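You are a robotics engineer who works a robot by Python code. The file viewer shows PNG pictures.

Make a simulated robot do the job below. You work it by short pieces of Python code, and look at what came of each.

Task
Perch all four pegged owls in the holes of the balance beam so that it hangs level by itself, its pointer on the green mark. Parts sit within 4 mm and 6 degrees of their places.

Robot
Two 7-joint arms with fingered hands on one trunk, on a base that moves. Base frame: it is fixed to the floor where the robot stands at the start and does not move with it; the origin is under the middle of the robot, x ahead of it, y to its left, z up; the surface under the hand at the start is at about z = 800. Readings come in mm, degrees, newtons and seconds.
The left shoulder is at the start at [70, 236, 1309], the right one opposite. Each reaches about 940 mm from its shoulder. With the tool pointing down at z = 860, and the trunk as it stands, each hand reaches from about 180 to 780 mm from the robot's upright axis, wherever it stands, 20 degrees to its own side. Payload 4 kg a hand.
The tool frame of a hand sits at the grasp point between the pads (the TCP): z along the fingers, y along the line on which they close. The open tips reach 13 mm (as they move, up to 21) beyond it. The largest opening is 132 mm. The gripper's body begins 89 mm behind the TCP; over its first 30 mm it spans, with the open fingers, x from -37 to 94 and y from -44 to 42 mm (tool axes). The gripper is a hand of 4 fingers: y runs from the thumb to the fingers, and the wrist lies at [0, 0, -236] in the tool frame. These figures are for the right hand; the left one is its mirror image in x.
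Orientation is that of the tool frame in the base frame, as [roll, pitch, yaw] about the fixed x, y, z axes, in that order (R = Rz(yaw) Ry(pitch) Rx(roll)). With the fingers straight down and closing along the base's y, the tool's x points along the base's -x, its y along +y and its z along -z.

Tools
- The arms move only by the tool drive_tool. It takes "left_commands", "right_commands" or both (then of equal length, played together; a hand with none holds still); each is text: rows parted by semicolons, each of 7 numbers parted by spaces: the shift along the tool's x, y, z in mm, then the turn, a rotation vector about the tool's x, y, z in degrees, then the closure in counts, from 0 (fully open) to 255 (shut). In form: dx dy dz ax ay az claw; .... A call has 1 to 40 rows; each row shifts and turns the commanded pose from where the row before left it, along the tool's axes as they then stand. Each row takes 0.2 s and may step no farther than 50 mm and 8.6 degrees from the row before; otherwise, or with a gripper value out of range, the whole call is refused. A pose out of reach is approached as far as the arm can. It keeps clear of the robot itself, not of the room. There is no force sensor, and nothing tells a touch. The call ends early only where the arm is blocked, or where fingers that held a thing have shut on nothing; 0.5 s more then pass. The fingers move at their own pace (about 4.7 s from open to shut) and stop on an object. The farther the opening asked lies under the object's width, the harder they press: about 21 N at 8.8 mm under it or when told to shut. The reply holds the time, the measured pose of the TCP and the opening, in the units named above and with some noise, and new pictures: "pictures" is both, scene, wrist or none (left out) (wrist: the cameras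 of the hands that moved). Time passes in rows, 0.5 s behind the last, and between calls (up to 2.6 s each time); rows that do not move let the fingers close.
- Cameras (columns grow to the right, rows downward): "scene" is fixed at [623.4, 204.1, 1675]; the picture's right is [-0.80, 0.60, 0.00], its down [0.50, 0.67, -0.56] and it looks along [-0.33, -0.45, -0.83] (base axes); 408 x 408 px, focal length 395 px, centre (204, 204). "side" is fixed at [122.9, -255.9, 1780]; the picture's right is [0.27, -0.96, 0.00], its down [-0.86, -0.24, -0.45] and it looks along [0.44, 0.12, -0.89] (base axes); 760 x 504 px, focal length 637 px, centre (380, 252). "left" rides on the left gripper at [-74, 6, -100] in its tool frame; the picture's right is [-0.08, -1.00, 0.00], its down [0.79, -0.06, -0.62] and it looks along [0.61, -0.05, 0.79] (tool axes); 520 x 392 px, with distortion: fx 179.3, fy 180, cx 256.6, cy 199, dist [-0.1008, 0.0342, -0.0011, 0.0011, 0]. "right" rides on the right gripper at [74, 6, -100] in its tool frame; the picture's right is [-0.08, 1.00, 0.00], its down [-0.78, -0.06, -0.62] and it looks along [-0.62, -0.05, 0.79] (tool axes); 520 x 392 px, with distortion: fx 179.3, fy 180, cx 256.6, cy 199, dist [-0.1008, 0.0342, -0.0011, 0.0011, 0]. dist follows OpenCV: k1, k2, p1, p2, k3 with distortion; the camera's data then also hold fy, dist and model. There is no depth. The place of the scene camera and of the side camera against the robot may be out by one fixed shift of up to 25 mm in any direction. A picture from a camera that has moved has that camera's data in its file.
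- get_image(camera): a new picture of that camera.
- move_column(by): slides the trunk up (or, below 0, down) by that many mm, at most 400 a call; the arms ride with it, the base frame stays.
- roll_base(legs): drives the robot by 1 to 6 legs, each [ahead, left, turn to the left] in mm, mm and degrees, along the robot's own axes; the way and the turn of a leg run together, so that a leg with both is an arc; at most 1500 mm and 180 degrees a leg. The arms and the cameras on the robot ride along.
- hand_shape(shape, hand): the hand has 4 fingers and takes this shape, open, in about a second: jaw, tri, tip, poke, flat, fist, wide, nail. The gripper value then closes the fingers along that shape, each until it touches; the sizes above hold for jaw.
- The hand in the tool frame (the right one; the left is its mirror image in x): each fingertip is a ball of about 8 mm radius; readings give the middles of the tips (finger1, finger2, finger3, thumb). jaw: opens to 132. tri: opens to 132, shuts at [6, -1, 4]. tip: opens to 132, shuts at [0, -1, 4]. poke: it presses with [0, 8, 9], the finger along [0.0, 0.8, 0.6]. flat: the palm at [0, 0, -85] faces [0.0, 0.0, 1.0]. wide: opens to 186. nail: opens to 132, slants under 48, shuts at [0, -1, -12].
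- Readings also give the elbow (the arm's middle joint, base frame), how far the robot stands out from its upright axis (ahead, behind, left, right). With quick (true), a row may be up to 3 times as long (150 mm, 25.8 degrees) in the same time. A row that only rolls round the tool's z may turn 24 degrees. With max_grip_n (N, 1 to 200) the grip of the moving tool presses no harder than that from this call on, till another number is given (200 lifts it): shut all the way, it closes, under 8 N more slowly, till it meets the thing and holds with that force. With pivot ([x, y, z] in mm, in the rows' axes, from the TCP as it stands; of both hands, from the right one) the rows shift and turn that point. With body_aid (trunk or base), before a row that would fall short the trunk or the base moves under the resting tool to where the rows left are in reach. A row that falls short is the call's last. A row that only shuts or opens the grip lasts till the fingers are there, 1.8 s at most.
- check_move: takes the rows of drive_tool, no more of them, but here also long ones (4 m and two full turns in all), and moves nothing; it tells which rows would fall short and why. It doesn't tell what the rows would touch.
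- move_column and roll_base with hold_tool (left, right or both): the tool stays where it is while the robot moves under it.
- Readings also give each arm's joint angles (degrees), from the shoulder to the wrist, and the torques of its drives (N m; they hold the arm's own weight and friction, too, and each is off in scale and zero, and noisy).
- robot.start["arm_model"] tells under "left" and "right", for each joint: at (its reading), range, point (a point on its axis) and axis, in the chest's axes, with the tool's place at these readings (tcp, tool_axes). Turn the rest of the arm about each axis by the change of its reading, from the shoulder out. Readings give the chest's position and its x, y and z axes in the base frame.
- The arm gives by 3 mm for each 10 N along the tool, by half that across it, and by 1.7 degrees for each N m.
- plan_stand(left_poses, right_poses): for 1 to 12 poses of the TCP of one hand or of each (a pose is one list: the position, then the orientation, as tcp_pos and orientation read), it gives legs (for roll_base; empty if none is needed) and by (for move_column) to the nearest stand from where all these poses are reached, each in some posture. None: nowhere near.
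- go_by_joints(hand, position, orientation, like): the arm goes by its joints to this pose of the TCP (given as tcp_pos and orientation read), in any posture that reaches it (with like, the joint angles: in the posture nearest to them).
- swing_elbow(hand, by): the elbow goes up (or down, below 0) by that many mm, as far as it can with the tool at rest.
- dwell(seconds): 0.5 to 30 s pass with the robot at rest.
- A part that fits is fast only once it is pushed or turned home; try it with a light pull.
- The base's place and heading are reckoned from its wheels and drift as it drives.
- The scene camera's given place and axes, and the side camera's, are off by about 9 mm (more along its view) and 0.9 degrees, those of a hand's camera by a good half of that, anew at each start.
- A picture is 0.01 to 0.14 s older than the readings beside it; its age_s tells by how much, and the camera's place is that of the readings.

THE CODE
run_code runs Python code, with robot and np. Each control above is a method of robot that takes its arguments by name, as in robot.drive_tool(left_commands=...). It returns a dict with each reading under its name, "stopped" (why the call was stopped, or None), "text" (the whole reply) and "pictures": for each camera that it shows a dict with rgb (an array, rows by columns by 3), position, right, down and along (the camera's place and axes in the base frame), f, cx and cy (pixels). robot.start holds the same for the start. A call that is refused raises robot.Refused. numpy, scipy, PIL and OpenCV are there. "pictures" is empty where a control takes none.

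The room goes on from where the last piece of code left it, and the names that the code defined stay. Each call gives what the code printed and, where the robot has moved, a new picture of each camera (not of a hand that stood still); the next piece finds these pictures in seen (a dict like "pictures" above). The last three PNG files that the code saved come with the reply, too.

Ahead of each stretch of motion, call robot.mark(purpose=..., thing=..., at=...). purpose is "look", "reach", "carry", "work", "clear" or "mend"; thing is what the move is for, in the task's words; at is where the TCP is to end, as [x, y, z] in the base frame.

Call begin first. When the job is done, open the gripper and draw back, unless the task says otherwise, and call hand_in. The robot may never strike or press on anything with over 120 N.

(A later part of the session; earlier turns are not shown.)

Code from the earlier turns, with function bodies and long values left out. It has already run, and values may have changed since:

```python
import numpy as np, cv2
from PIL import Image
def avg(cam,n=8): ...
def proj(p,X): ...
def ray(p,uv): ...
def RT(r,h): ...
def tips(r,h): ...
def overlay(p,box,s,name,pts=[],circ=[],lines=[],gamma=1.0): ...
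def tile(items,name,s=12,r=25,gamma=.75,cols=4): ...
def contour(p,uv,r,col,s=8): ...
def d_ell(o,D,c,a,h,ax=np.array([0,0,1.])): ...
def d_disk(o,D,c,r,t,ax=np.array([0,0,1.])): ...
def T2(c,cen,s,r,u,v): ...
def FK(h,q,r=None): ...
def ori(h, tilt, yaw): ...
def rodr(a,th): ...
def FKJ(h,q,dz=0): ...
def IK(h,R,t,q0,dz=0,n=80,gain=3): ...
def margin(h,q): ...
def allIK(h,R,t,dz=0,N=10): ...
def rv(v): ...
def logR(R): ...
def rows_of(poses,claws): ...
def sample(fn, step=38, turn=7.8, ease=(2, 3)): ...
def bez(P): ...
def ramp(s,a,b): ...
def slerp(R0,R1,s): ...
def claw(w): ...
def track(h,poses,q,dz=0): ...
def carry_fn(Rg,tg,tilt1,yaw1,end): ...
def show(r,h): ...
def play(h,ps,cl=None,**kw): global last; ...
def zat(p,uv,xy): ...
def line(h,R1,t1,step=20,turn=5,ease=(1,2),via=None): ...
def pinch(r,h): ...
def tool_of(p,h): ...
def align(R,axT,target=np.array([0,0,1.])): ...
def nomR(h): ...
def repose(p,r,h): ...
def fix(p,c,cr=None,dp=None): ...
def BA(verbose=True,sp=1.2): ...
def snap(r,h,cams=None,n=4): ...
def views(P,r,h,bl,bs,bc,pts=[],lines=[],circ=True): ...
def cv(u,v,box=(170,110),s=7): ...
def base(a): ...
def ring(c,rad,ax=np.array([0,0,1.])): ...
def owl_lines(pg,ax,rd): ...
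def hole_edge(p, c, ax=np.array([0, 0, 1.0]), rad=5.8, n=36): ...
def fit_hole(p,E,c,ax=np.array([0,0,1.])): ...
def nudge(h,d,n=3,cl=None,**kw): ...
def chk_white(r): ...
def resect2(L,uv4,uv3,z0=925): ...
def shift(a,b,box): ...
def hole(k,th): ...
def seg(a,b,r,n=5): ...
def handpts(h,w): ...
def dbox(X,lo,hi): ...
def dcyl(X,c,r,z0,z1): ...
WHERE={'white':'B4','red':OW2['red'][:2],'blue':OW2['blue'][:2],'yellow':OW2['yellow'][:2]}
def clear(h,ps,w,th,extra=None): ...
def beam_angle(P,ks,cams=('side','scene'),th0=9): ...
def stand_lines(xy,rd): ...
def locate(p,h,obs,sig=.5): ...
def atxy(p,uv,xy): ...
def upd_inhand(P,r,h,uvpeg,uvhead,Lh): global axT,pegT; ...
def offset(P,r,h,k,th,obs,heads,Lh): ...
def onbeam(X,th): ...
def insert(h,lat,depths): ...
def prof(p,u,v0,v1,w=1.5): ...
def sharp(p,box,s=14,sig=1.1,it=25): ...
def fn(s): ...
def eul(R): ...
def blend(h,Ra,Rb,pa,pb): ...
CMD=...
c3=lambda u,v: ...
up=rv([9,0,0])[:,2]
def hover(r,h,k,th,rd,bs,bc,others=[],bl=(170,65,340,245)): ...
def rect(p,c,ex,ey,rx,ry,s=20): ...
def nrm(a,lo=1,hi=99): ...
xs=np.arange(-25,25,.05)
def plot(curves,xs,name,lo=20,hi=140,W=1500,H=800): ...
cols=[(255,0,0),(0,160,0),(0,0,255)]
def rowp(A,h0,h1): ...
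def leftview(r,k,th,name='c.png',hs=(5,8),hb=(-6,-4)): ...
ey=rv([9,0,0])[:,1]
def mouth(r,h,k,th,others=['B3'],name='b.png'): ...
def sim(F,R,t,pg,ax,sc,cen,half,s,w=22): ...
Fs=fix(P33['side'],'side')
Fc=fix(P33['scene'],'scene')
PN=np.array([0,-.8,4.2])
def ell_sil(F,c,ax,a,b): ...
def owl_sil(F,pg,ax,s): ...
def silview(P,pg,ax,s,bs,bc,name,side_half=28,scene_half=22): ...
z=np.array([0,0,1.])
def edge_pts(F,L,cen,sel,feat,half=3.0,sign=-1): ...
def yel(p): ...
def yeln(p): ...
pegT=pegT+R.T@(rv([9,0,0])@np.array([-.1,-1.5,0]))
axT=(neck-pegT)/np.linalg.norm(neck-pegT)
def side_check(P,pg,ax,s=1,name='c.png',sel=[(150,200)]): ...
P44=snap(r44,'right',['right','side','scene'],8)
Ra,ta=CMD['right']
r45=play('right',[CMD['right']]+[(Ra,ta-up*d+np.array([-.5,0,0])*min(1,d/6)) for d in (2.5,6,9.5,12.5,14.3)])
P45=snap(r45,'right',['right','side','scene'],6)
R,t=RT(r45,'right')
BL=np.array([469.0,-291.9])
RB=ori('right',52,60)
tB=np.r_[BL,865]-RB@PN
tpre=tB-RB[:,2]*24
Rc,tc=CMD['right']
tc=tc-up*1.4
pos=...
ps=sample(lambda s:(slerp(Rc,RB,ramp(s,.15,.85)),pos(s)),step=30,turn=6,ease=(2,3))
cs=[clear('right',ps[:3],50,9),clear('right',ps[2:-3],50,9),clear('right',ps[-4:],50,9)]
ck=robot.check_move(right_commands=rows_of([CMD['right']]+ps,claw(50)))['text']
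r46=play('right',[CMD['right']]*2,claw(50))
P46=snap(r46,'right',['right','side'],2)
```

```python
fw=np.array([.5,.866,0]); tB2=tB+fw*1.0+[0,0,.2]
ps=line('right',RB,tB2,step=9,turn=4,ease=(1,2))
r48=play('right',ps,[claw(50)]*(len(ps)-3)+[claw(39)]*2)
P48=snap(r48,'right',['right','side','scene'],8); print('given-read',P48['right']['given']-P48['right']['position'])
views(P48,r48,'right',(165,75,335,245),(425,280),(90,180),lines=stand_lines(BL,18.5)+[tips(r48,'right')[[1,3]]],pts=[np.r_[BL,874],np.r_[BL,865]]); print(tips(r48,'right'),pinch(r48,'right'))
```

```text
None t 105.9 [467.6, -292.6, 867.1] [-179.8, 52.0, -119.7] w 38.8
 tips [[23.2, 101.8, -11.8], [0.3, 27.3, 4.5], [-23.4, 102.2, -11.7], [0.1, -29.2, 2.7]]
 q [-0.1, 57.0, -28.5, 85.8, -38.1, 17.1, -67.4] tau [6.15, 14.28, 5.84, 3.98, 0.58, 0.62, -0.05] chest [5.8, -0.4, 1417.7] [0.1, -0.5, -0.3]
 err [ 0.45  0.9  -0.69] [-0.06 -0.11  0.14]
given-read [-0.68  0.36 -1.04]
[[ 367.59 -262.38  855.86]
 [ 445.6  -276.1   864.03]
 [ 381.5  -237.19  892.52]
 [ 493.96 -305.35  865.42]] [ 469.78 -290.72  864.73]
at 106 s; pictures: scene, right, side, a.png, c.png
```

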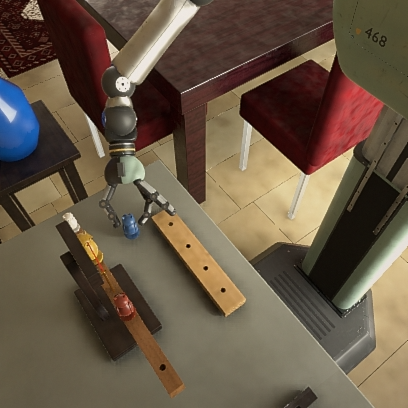

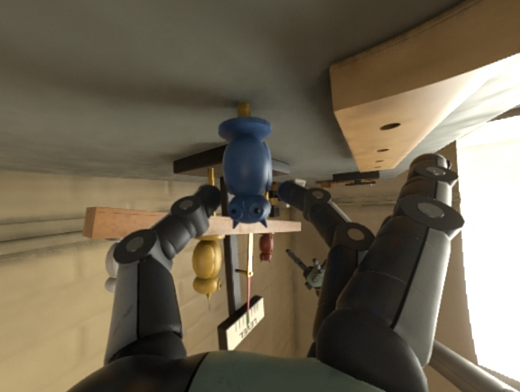

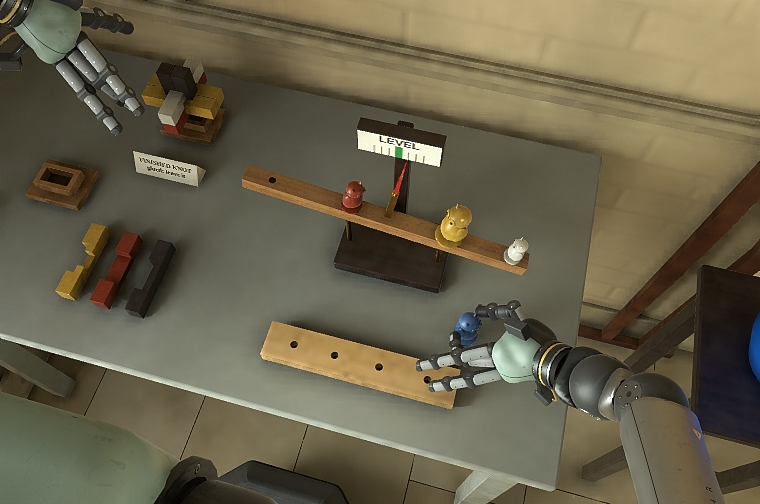

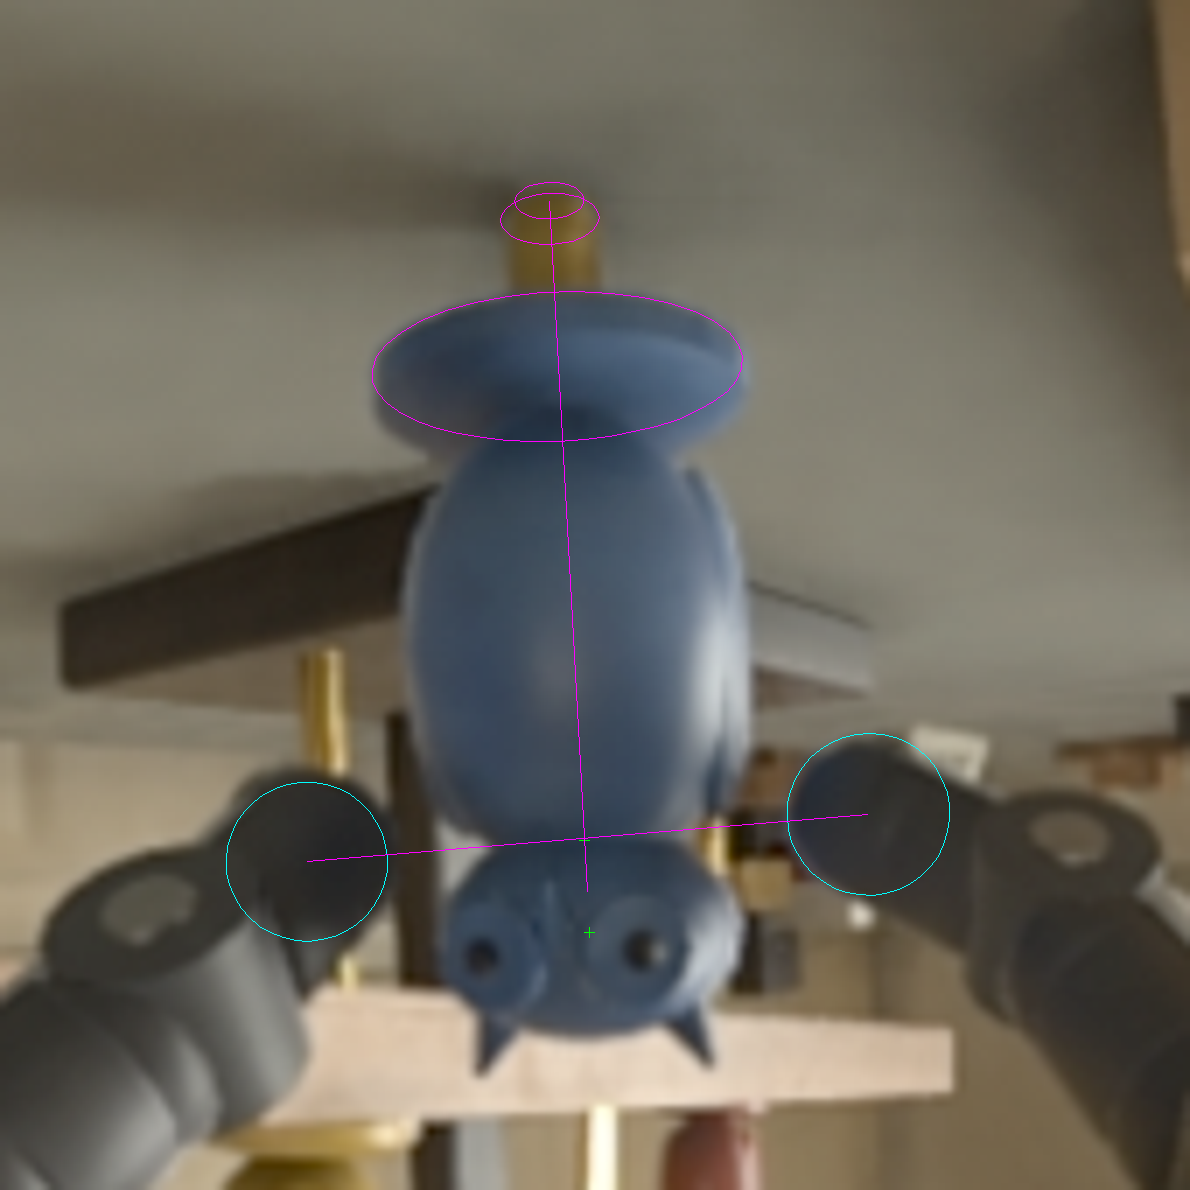

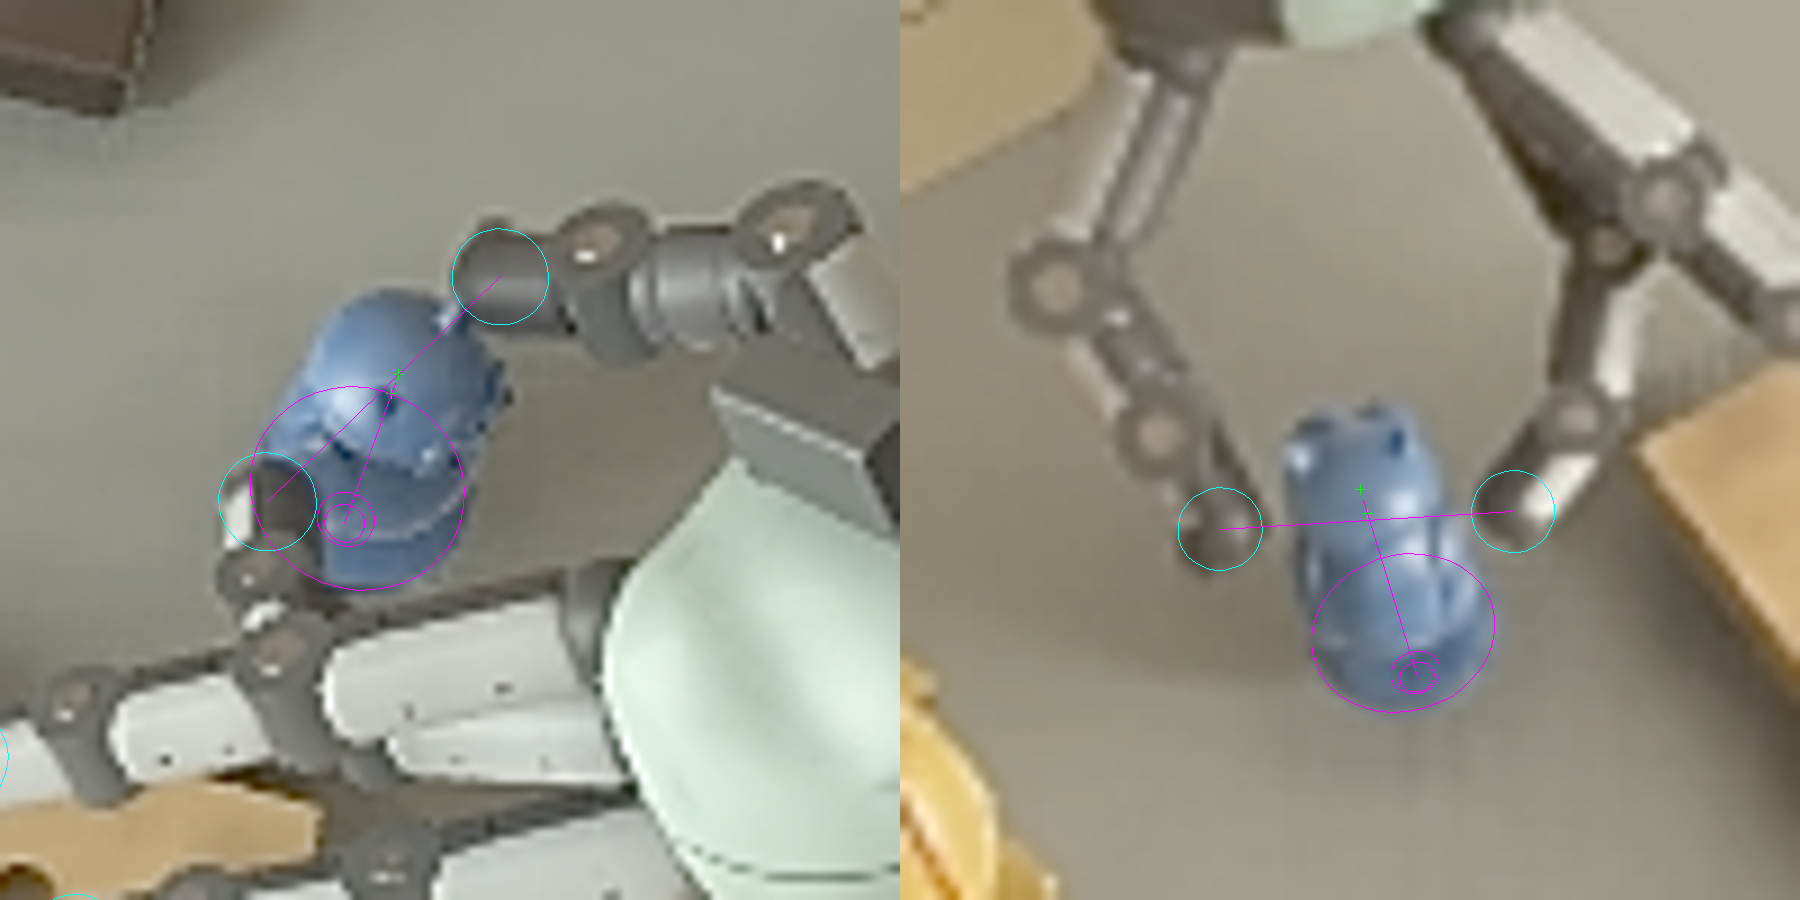

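```python
Ra,ta=CMD['right']
r49=play('right',[(Ra,ta)]*3,255,max_grip_n=7)
P49=snap(r49,'right',['right','side','scene'],4)
R,t=RT(r48,'right'); pegT=R.T@(np.r_[BL,800]-t); axT=R.T@z; print(pegT,axT)
RP=align(rv([9,0,0])@ori('right',52,15),axT,up); tP=hole('B1',9)-18*up-RP@pegT
overlay(P49['right'],(165,75,335,245),5,'b.png',gamma=.7)
if 17<r49['right_width']<23.5:
    robot.mark(purpose='carry',thing='blue owl',at=[float(v) for v in tP]); WHERE['blue']=None
    r50=play('right',[(Ra,ta+np.array([0,0,zz])) for zz in (0,.5,1.5,3.5,7,12,19)],255)
    P50=snap(r50,'right',['right','side','scene'],8); R,t=RT(r50,'right')
    views(P50,r50,'right',(165,75,335,245),(425,280),(90,180),lines=owl_lines(t+R@pegT,R@axT,18.5),pts=[t+R@(pegT+74*axT)])
    for nm,bx in (('disk',(216,100,276,136)),('head',(232,200,272,230))): print(nm,shift(P48['right'],P50['right'],bx))
```

```text
None t 107.8 [467.4, -292.7, 866.9] [-179.9, 52.0, -119.8] w 20.5
 tips [[23.0, 88.4, -1.4], [-0.6, 17.1, 5.2], [-23.0, 88.2, -2.7], [0.1, -20.1, 3.2]]
 q [-0.1, 57.0, -28.5, 85.8, -38.2, 17.1, -67.4] tau [6.26, 14.32, 6.15, 4.25, 0.75, 0.72, -0.03] chest [5.8, -0.4, 1417.7] [0.1, -0.5, -0.3]
 err [ 0.25  0.8  -0.89] [-0.03 -0.05  0.12]
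[52.07 -0.72 42.34] [-0.79 -0.   -0.62]
None t 109.4 [465.7, -292.6, 887.7] [-179.9, 51.8, -119.8] w 20.5
 tips [[22.4, 85.7, 0.7], [-0.6, 17.1, 5.2], [-22.2, 79.8, 2.5], [0.1, -20.1, 3.2]]
 q [-2.0, 59.4, -26.5, 90.1, -37.8, 16.2, -64.5] tau [6.13, 14.47, 6.69, 4.61, 1.08, 1.04, -0.06] chest [5.8, -0.5, 1417.7] [0.1, -0.5, -0.3]
 err [-1.45  0.9   0.91] [-0.2   0.05  0.12]
disk (array([ 0.9, -0.4]), 0.7928283214569092)
head (array([ 0.6, -0.1]), 0.6778383255004883)
at 109 s; pictures: scene, right, side, b.png, a.png, c.png
```

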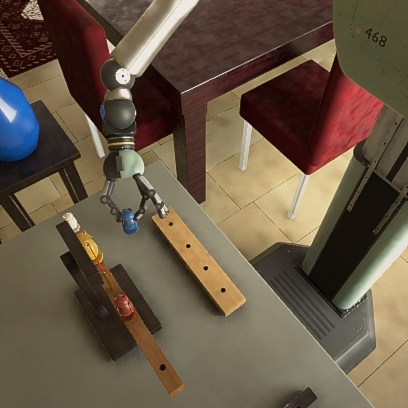

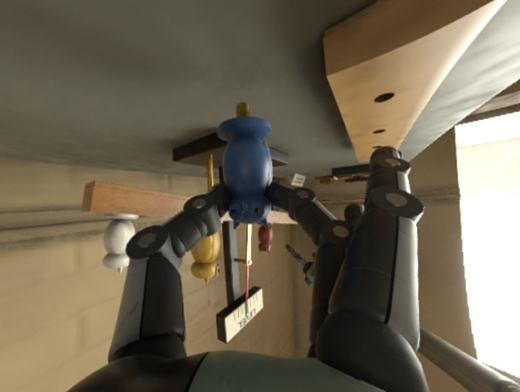

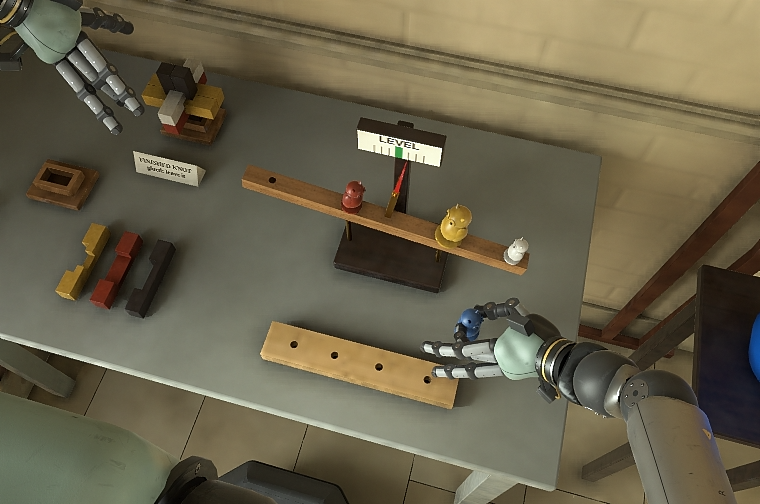

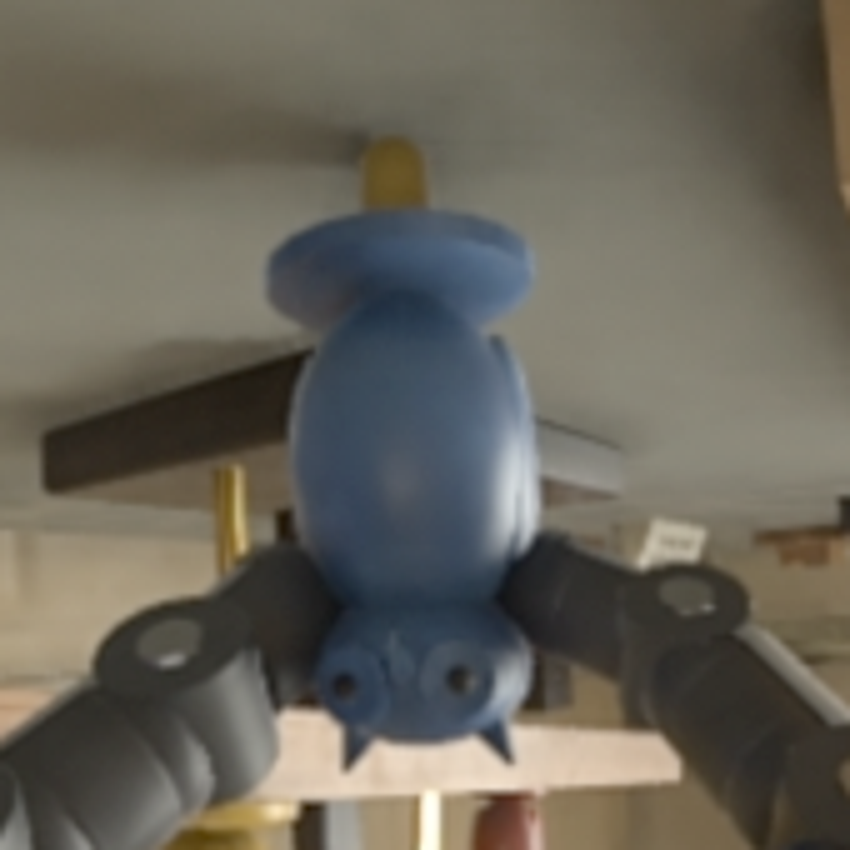

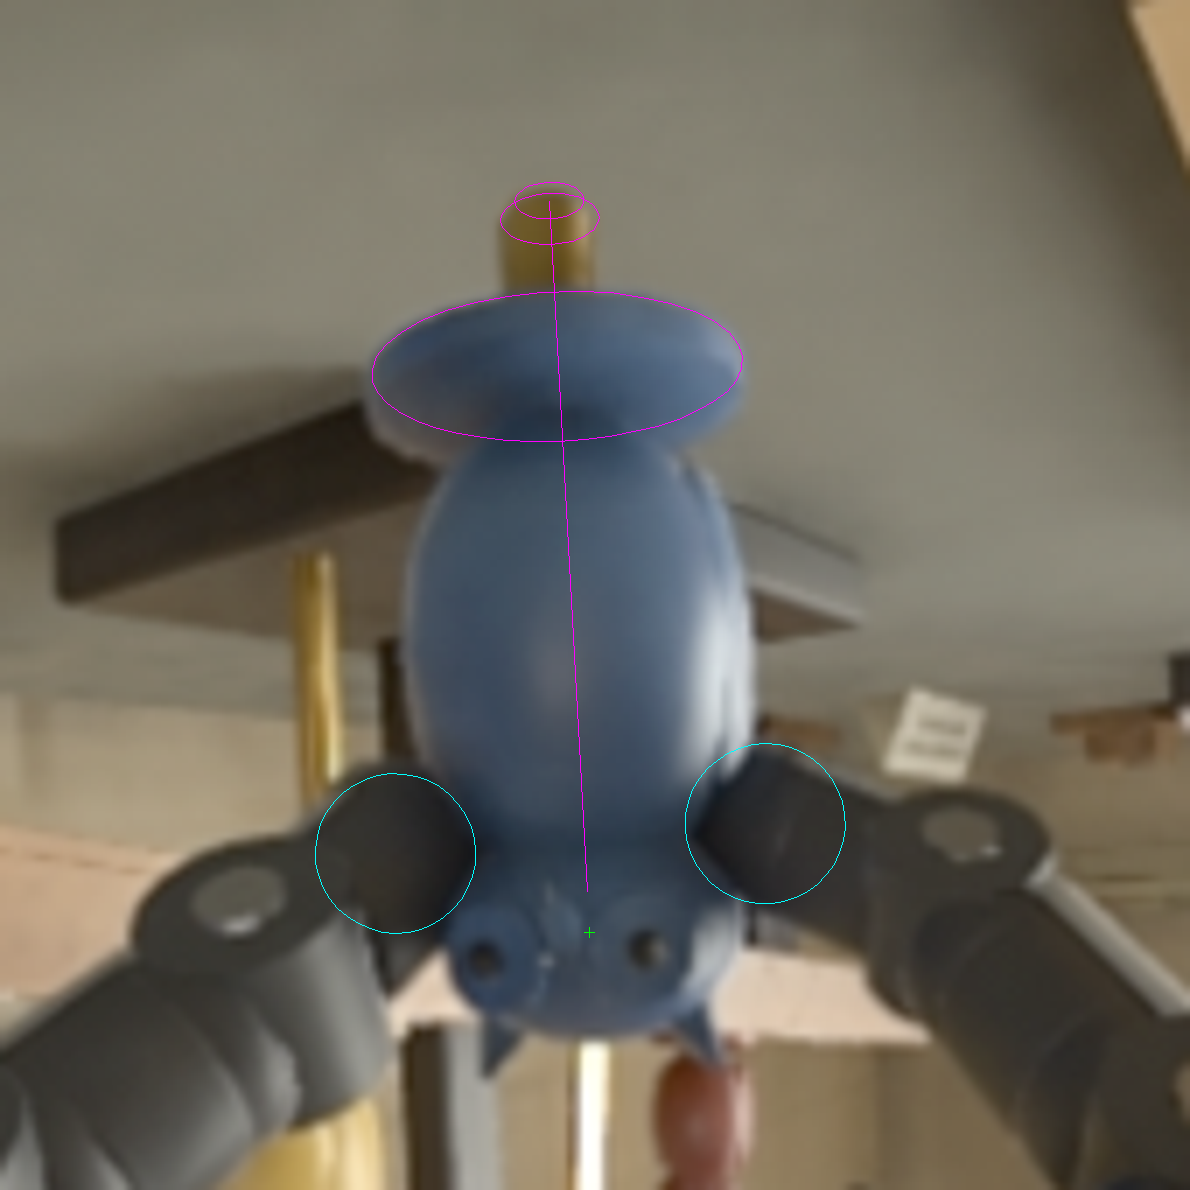

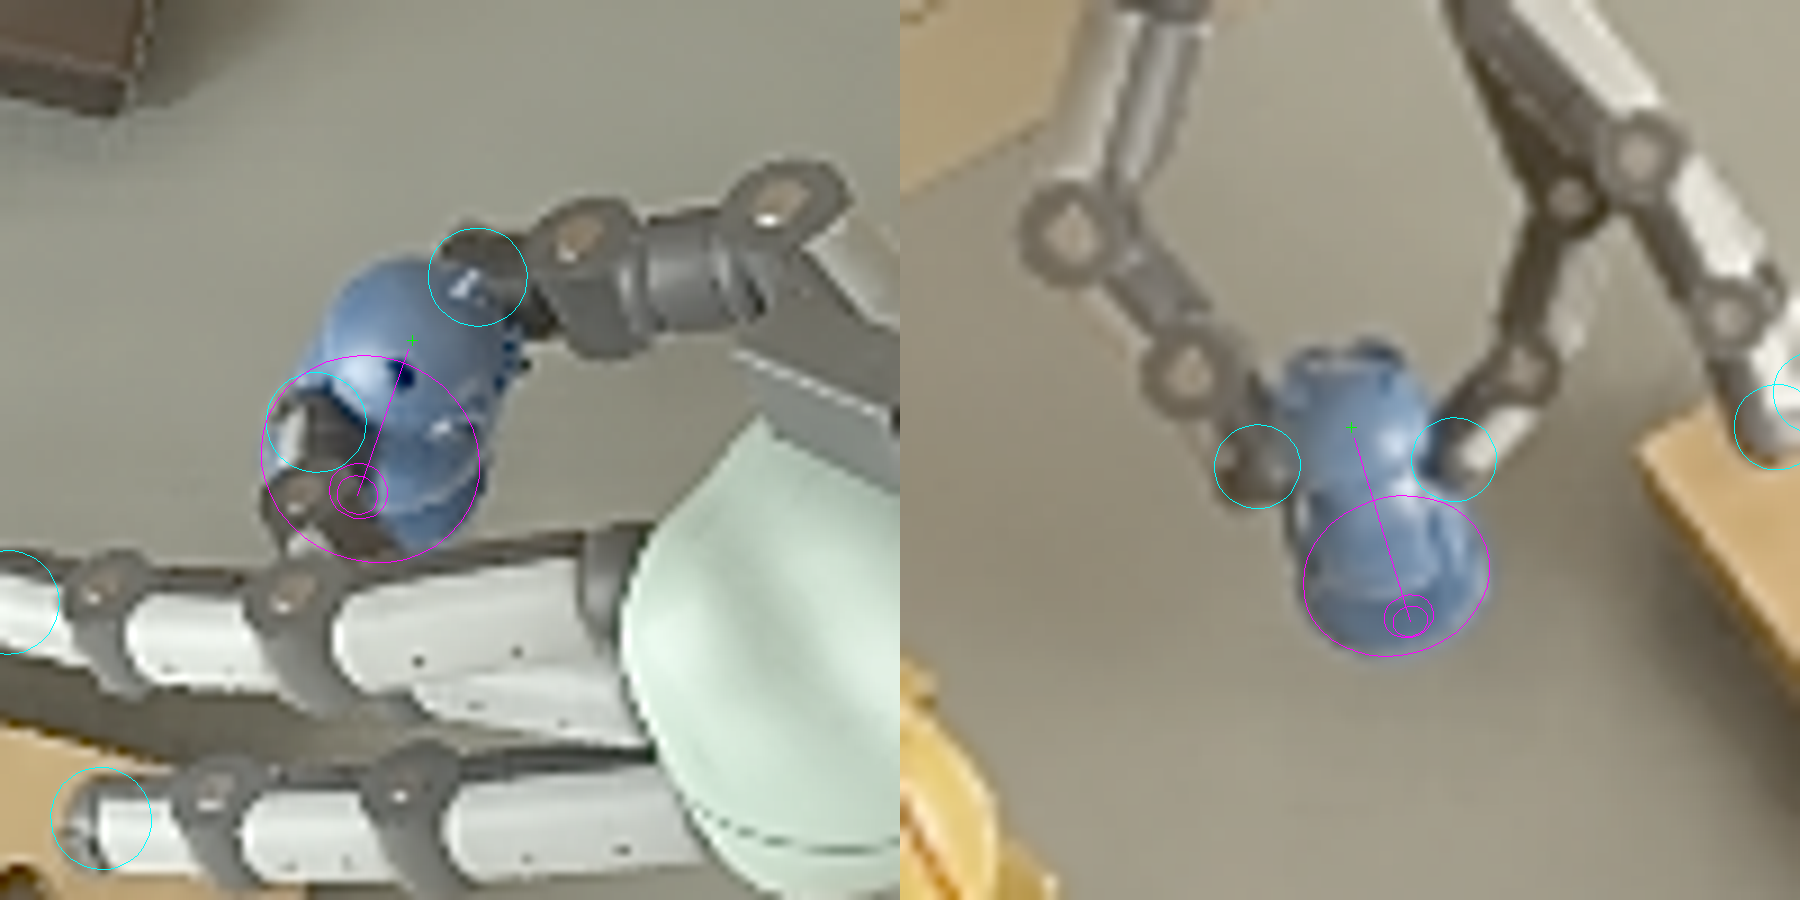

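```python
upd_inhand(P50,r50,'right',cv(546,202,(165,75)),cv(596,932,(165,75)),74)
RP=align(rv([9,0,0])@ori('right',52,25),axT,up); tH=hole('B1',9)+10*up-RP@pegT+[.8,.5,0]; tP=tH-28*up
Ra,ta=CMD['right']; Rf=blend('right',Ra,RP,(52,60,0),(52,25,0))
pos=bez([ta,ta+[0,15,90],np.array([455,-80,1050]),tH+up*50+[-70,-10,0],tH])
ps=sample(lambda s:(Rf(ramp(s,.1,.9)),pos(s)),step=26,turn=4,ease=(3,4))
owlpts=np.array([np.r_[pegT+axT*k,rr] for k,rr in ((4,5),(21,19),(45,18))])
c1=clear('right',ps[:-2],21,9,owlpts); print(len(ps),c1,clear('right',[(RP,tH),(RP,tP)],50,9))
print(np.array([p[1]+p[0]@pegT for p in ps]).round())
ck=robot.check_move(right_commands=rows_of(ps+[(RP,tP)],255))['text']; print(ck)
print(track('right',ps+[(RP,tP)],np.array(r50['right_joint angles'])).round()[::3]); print(tips(r50,'left'))
assert 'every row is in reach' in ck and min(v for k,v in c1.items() if k not in('table',))>10
r51=play('right',ps,255)
us=proj(Fs,hole('B1',9))[0].astype(int); uc=proj(Fc,hole('B1',9))[0].astype(int)
BS=(us[0]-45,us[1]-60); BC=(uc[0]-42,uc[1]-50); print(BS,BC)
P51=hover(r51,'right','B1',9,18.5,BS,BC,['B2'],bl=(165,75,335,245))
```

```text
in hand [52.03 -1.06 42.3 ] [-0.79  0.01 -0.61]
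22 {'table': 20, 'rack': 36, 'plate': 69, 'dial': 48, 'beam': 17, 'stem': 64, 'white': 56, 'red': 52, 'yellow': 59} {'table': 177, 'rack': 157, 'plate': 175, 'dial': 45, 'beam': 34, 'stem': 87, 'white': 277, 'red': 20, 'yellow': 169}
[[ 469. -293.  820.]
 [ 469. -292.  826.]
 [ 469. -287.  837.]
 [ 468. -278.  853.]
 [ 468. -262.  872.]
 [ 468. -243.  888.]
 [ 469. -222.  903.]
 [ 470. -201.  916.]
 [ 471. -179.  928.]
 [ 474. -157.  940.]
 [ 477. -134.  950.]
 [ 481. -111.  959.]
 [ 487.  -88.  967.]
 [ 493.  -65.  975.]
 [ 502.  -42.  980.]
 [ 513.  -19.  984.]
 [ 526.    2.  986.]
 [ 543.   21.  983.]
 [ 558.   32.  978.]
 [ 570.   38.  971.]
 [ 578.   41.  966.]
 [ 582.   42.  964.]]
every row is in reach
right fingertips at the last pose, as now bent (base frame): [[533.0, 109.0, 996.0], [577.0, 53.0, 1002.0], [562.0, 110.0, 1031.0], [591.0, 19.0, 998.0]]
[[ -1.  59. -27.  89. -38.  17. -64.   0.  46.]
 [ -3.  63. -26.  97. -36.  14. -59.   0.  47.]
 [ -8.  64. -23. 112. -29.   2. -46.   0.  32.]
 [ -5.  59. -25. 122. -28. -13. -39.   0.  22.]
 [  1.  49. -30. 127. -28. -30. -35.   0.  17.]
 [  7.  35. -36. 125. -24. -46. -36.   0.  19.]
 [ 13.  23. -44. 116.  -8. -53. -45.   0.  28.]
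 [ 16.  22. -45. 110.  -8. -51. -45.   0.  34.]]
[[ 526.4   221.81 1086.81]
 [ 565.47  210.8  1085.33]
 [ 544.78  189.36 1115.14]
 [ 695.54  286.51 1086.98]]
None t 114.5 [580.8, 30.8, 1030.3] [164.7, 54.9, -166.9] w 20.5
 tips [[22.4, 85.7, 0.7], [-0.6, 17.1, 5.2], [-22.2, 79.8, 2.5], [0.1, -20.1, 3.2]]
 q [12.2, 19.0, -41.2, 110.5, -8.9, -51.1, -49.5] tau [8.16, -0.81, 4.12, 11.03, 0.98, 1.05, 0.03] chest [3.9, 0.6, 1419.4] [0.1, -0.5, -0.3]
 err [ 0.14 -0.51  0.44] [-0.05 -0.    0.4 ]
(np.int64(227), np.int64(120)) (np.int64(120), np.int64(317))
given-read [-1.2  -1.21 -1.53]
peg [582.1   41.51 964.11] hole [581.23  43.13 953.8 ]
boxes (np.int64(213), np.int64(76)) (np.int64(148), np.int64(137))
at 115 s; pictures: scene, right, side, a.png, c.png, b.png
```

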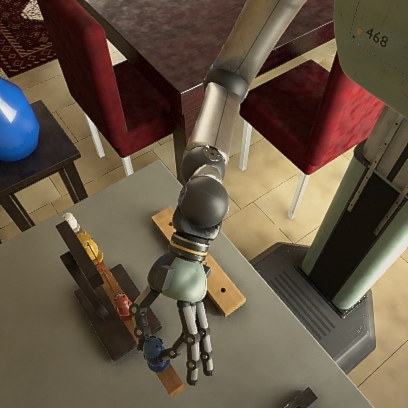

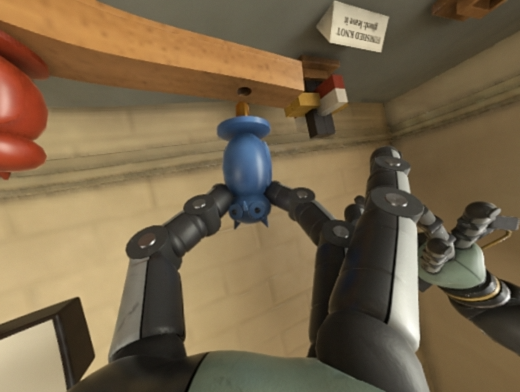

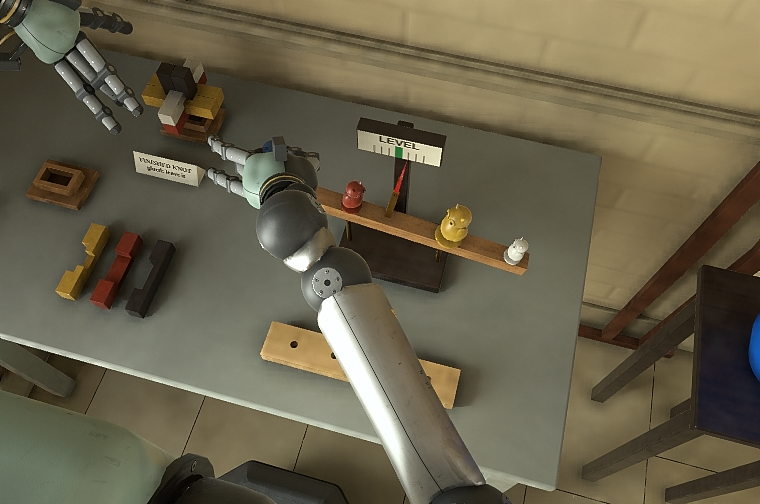

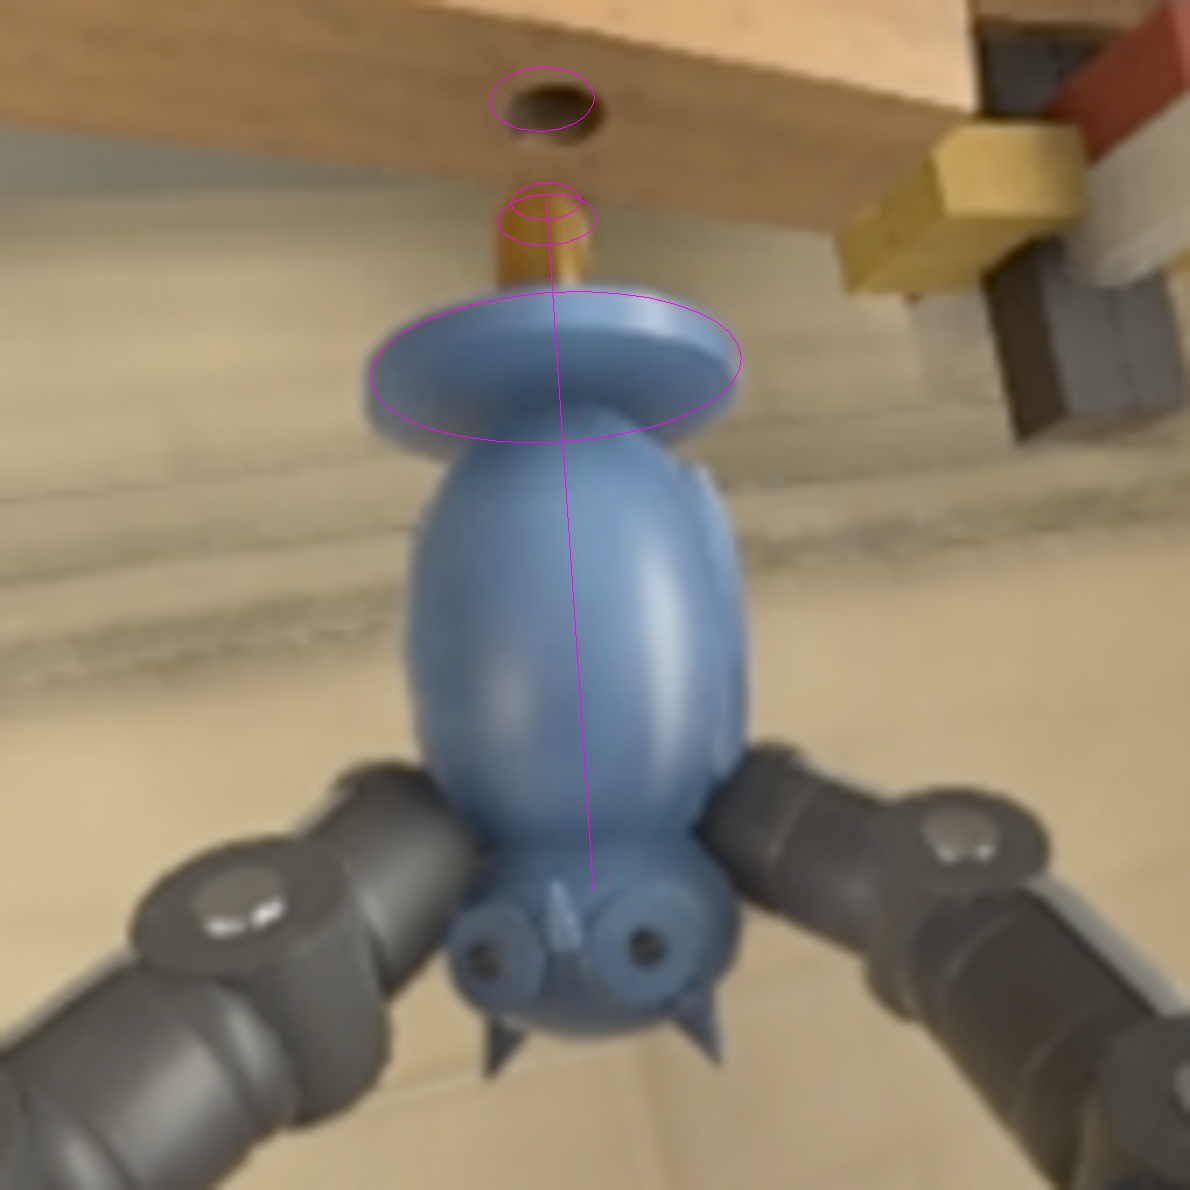

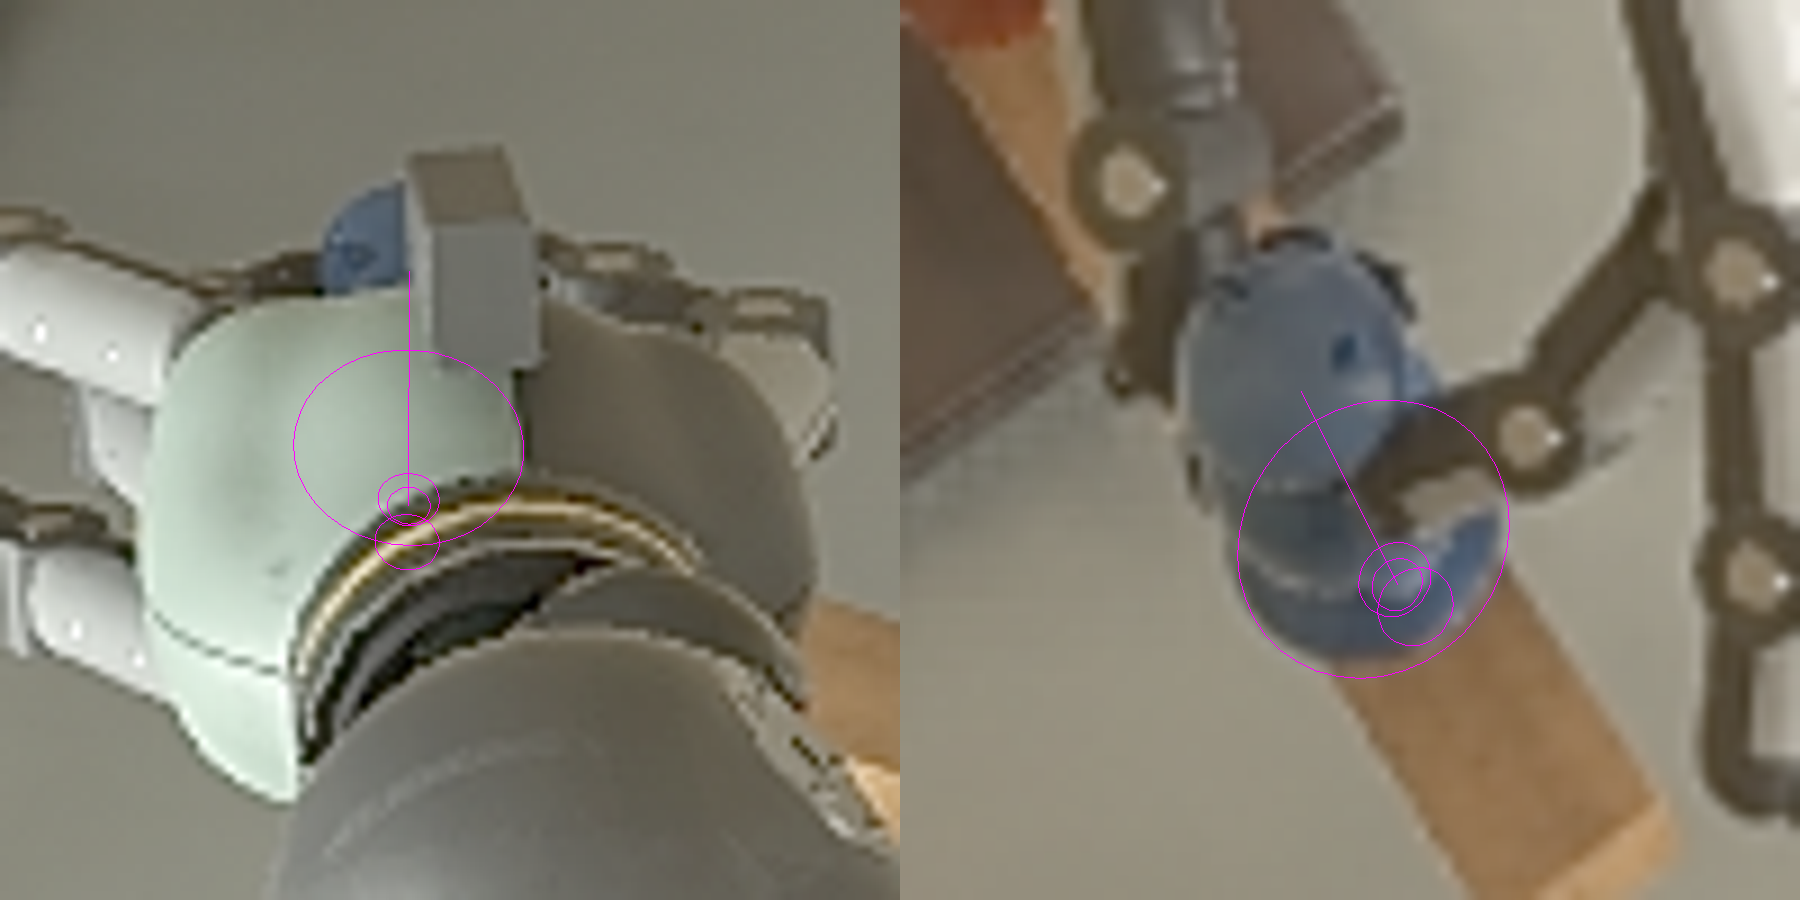

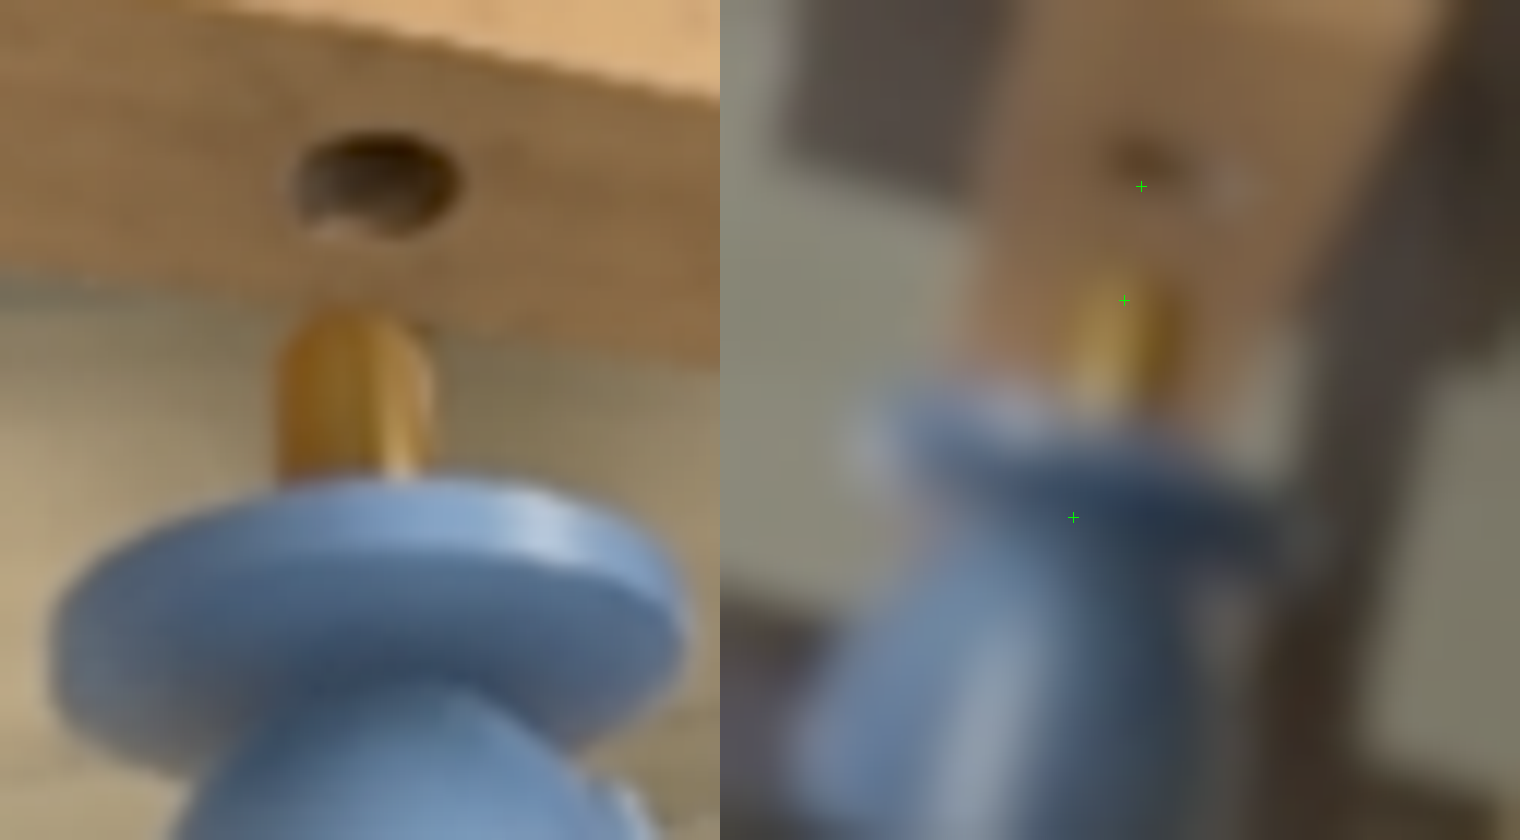

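```python
def leftview(r,k,th,name='c.png',hs=(5,8),hb=(-6,-4)):
    pl=avg('left',16)[0]; repose(pl,r,'left'); F=fix(pl,'left',dp=np.zeros(6)); c=hole(k,th); up=rv([th,0,0])[:,2]
    A=rect(F,c,np.array([1,0,0.]),up,(-25,25),(-15,30)); im=np.clip(A*2,0,255).astype(np.uint8)
    for x in (-15,-5,0,5,15): cv2.line(im,(int((x+25)*20),0),(int((x+25)*20),900),(0,255,0),1)
    for y in (0,10): cv2.line(im,(0,int((30-y)*20)),(1000,int((30-y)*20)),(0,255,0),1)
    a=rowp(A,*hs); b=rowp(A,*hb)
    plot([(a[:,k],cols[k],3) for k in range(3)]+[(b[:,k],cols[k],1) for k in range(3)],xs,'/tmp/pp.bmp',0,140,1000,600)
    Image.fromarray(np.vstack([im,np.array(Image.open('/tmp/pp.bmp'))])).save(name); return A
A51=leftview(r51,'B1',9,hs=(11,14),hb=(-3,-1))
R,t=RT(r51,'right'); Fr=fix(P51['right'],'right',dp=np.zeros(6)); o=Fr['position']
Xp=o+ray(Fr,np.array([213+353/12,76+335/12]))*np.linalg.norm(t+R@pegT-o); dh=ray(Fr,np.array([213+378/12,76+186/12]))
for hg in (9,9.5,10,10.5,11):
    s=((Xp-hg*up-o)@up)/(dh@up); d=o+s*dh-(Xp-hg*up); print(hg,'need x %.2f along %.2f'%(d[0],d@ey))
```

```text
9 need x -1.14 along 1.78
9.5 need x -0.40 along 2.06
10 need x 0.34 along 2.34
10.5 need x 1.08 along 2.62
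11 need x 1.81 along 2.90
at 115 s; pictures: c.png
```

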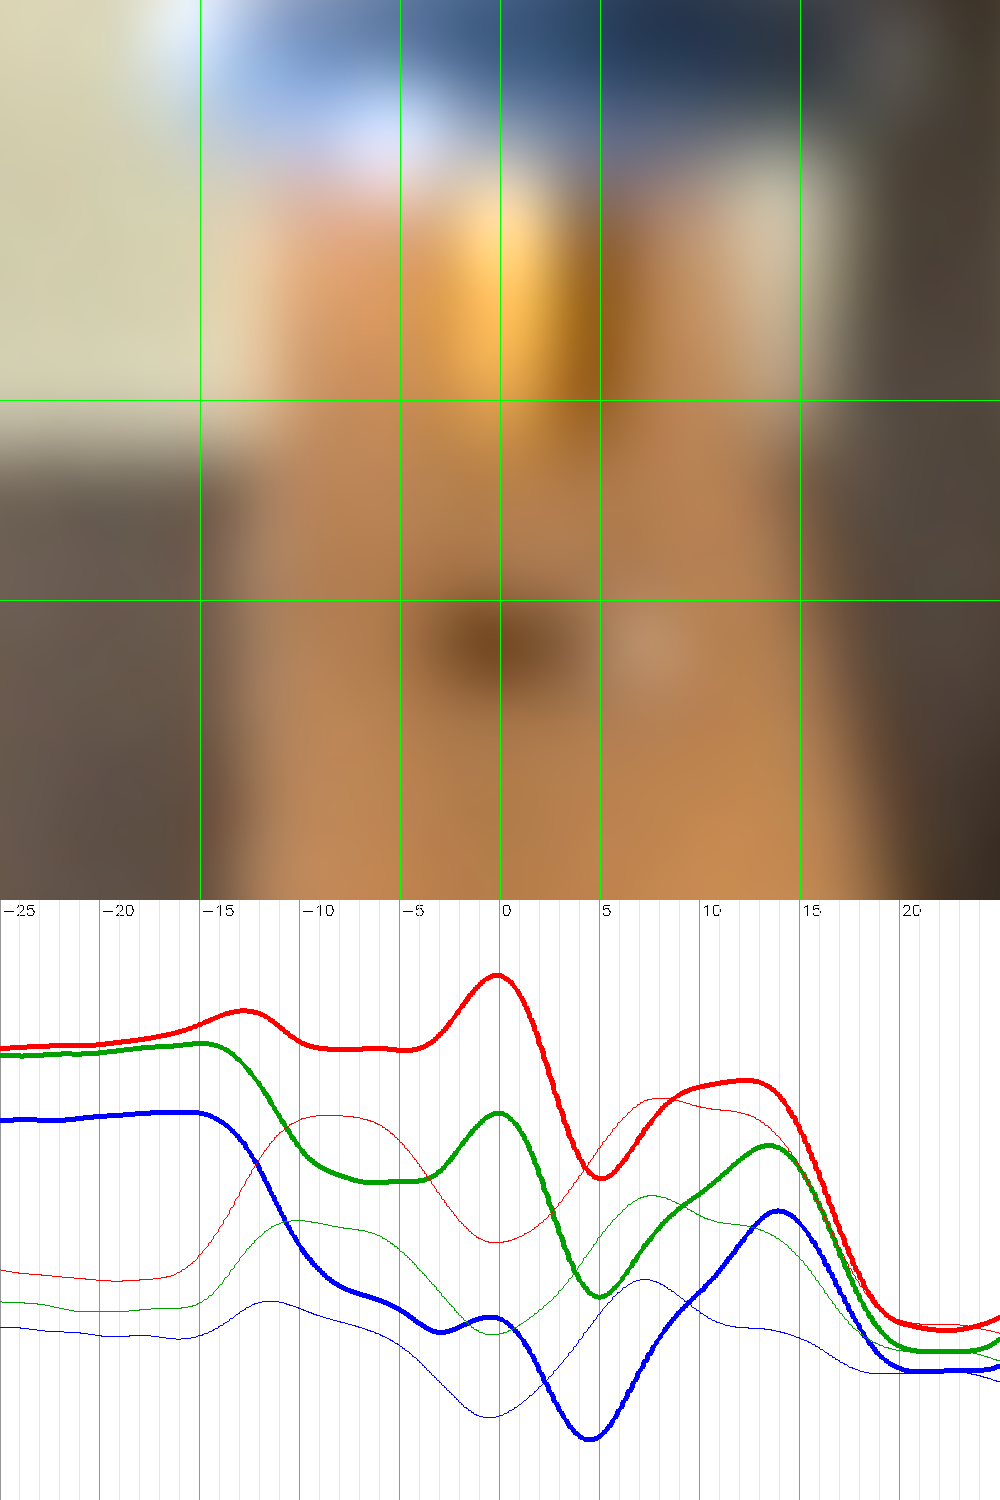

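```python
r52=nudge('right',np.array([-.8,0,0])+ey*2.1-up*7.3,n=3)
P52=snap(r52,'right',['right','side','scene'],6); overlay(P52['right'],(213,85,273,130),20,'b.png',gamma=.7)
A52=leftview(r52,'B1',9,hs=(4,7),hb=(-6,-5))
silview(P52,hole('B1',9)+2*up,up,18.7/21.7,None,None,'a.png')
```

```text
None t 115.6 [578.8, 33.2, 1023.8] [164.6, 55.0, -167.1] w 20.4
 tips [[23.5, 86.0, 0.2], [-0.6, 17.1, 5.2], [-22.4, 78.1, 4.3], [-0.5, -19.4, 3.5]]
 q [12.2, 18.8, -42.1, 109.6, -7.5, -50.4, -50.4] tau [8.07, -1.5, 3.76, 10.51, 1.09, 0.99, -0.02] chest [3.9, 0.5, 1419.4] [0.1, -0.5, -0.3]
 err [-1.06 -1.33  0.82] [ 0.03 -0.09  0.29]
at 116 s; pictures: scene, right, side, b.png, c.png, a.png
```

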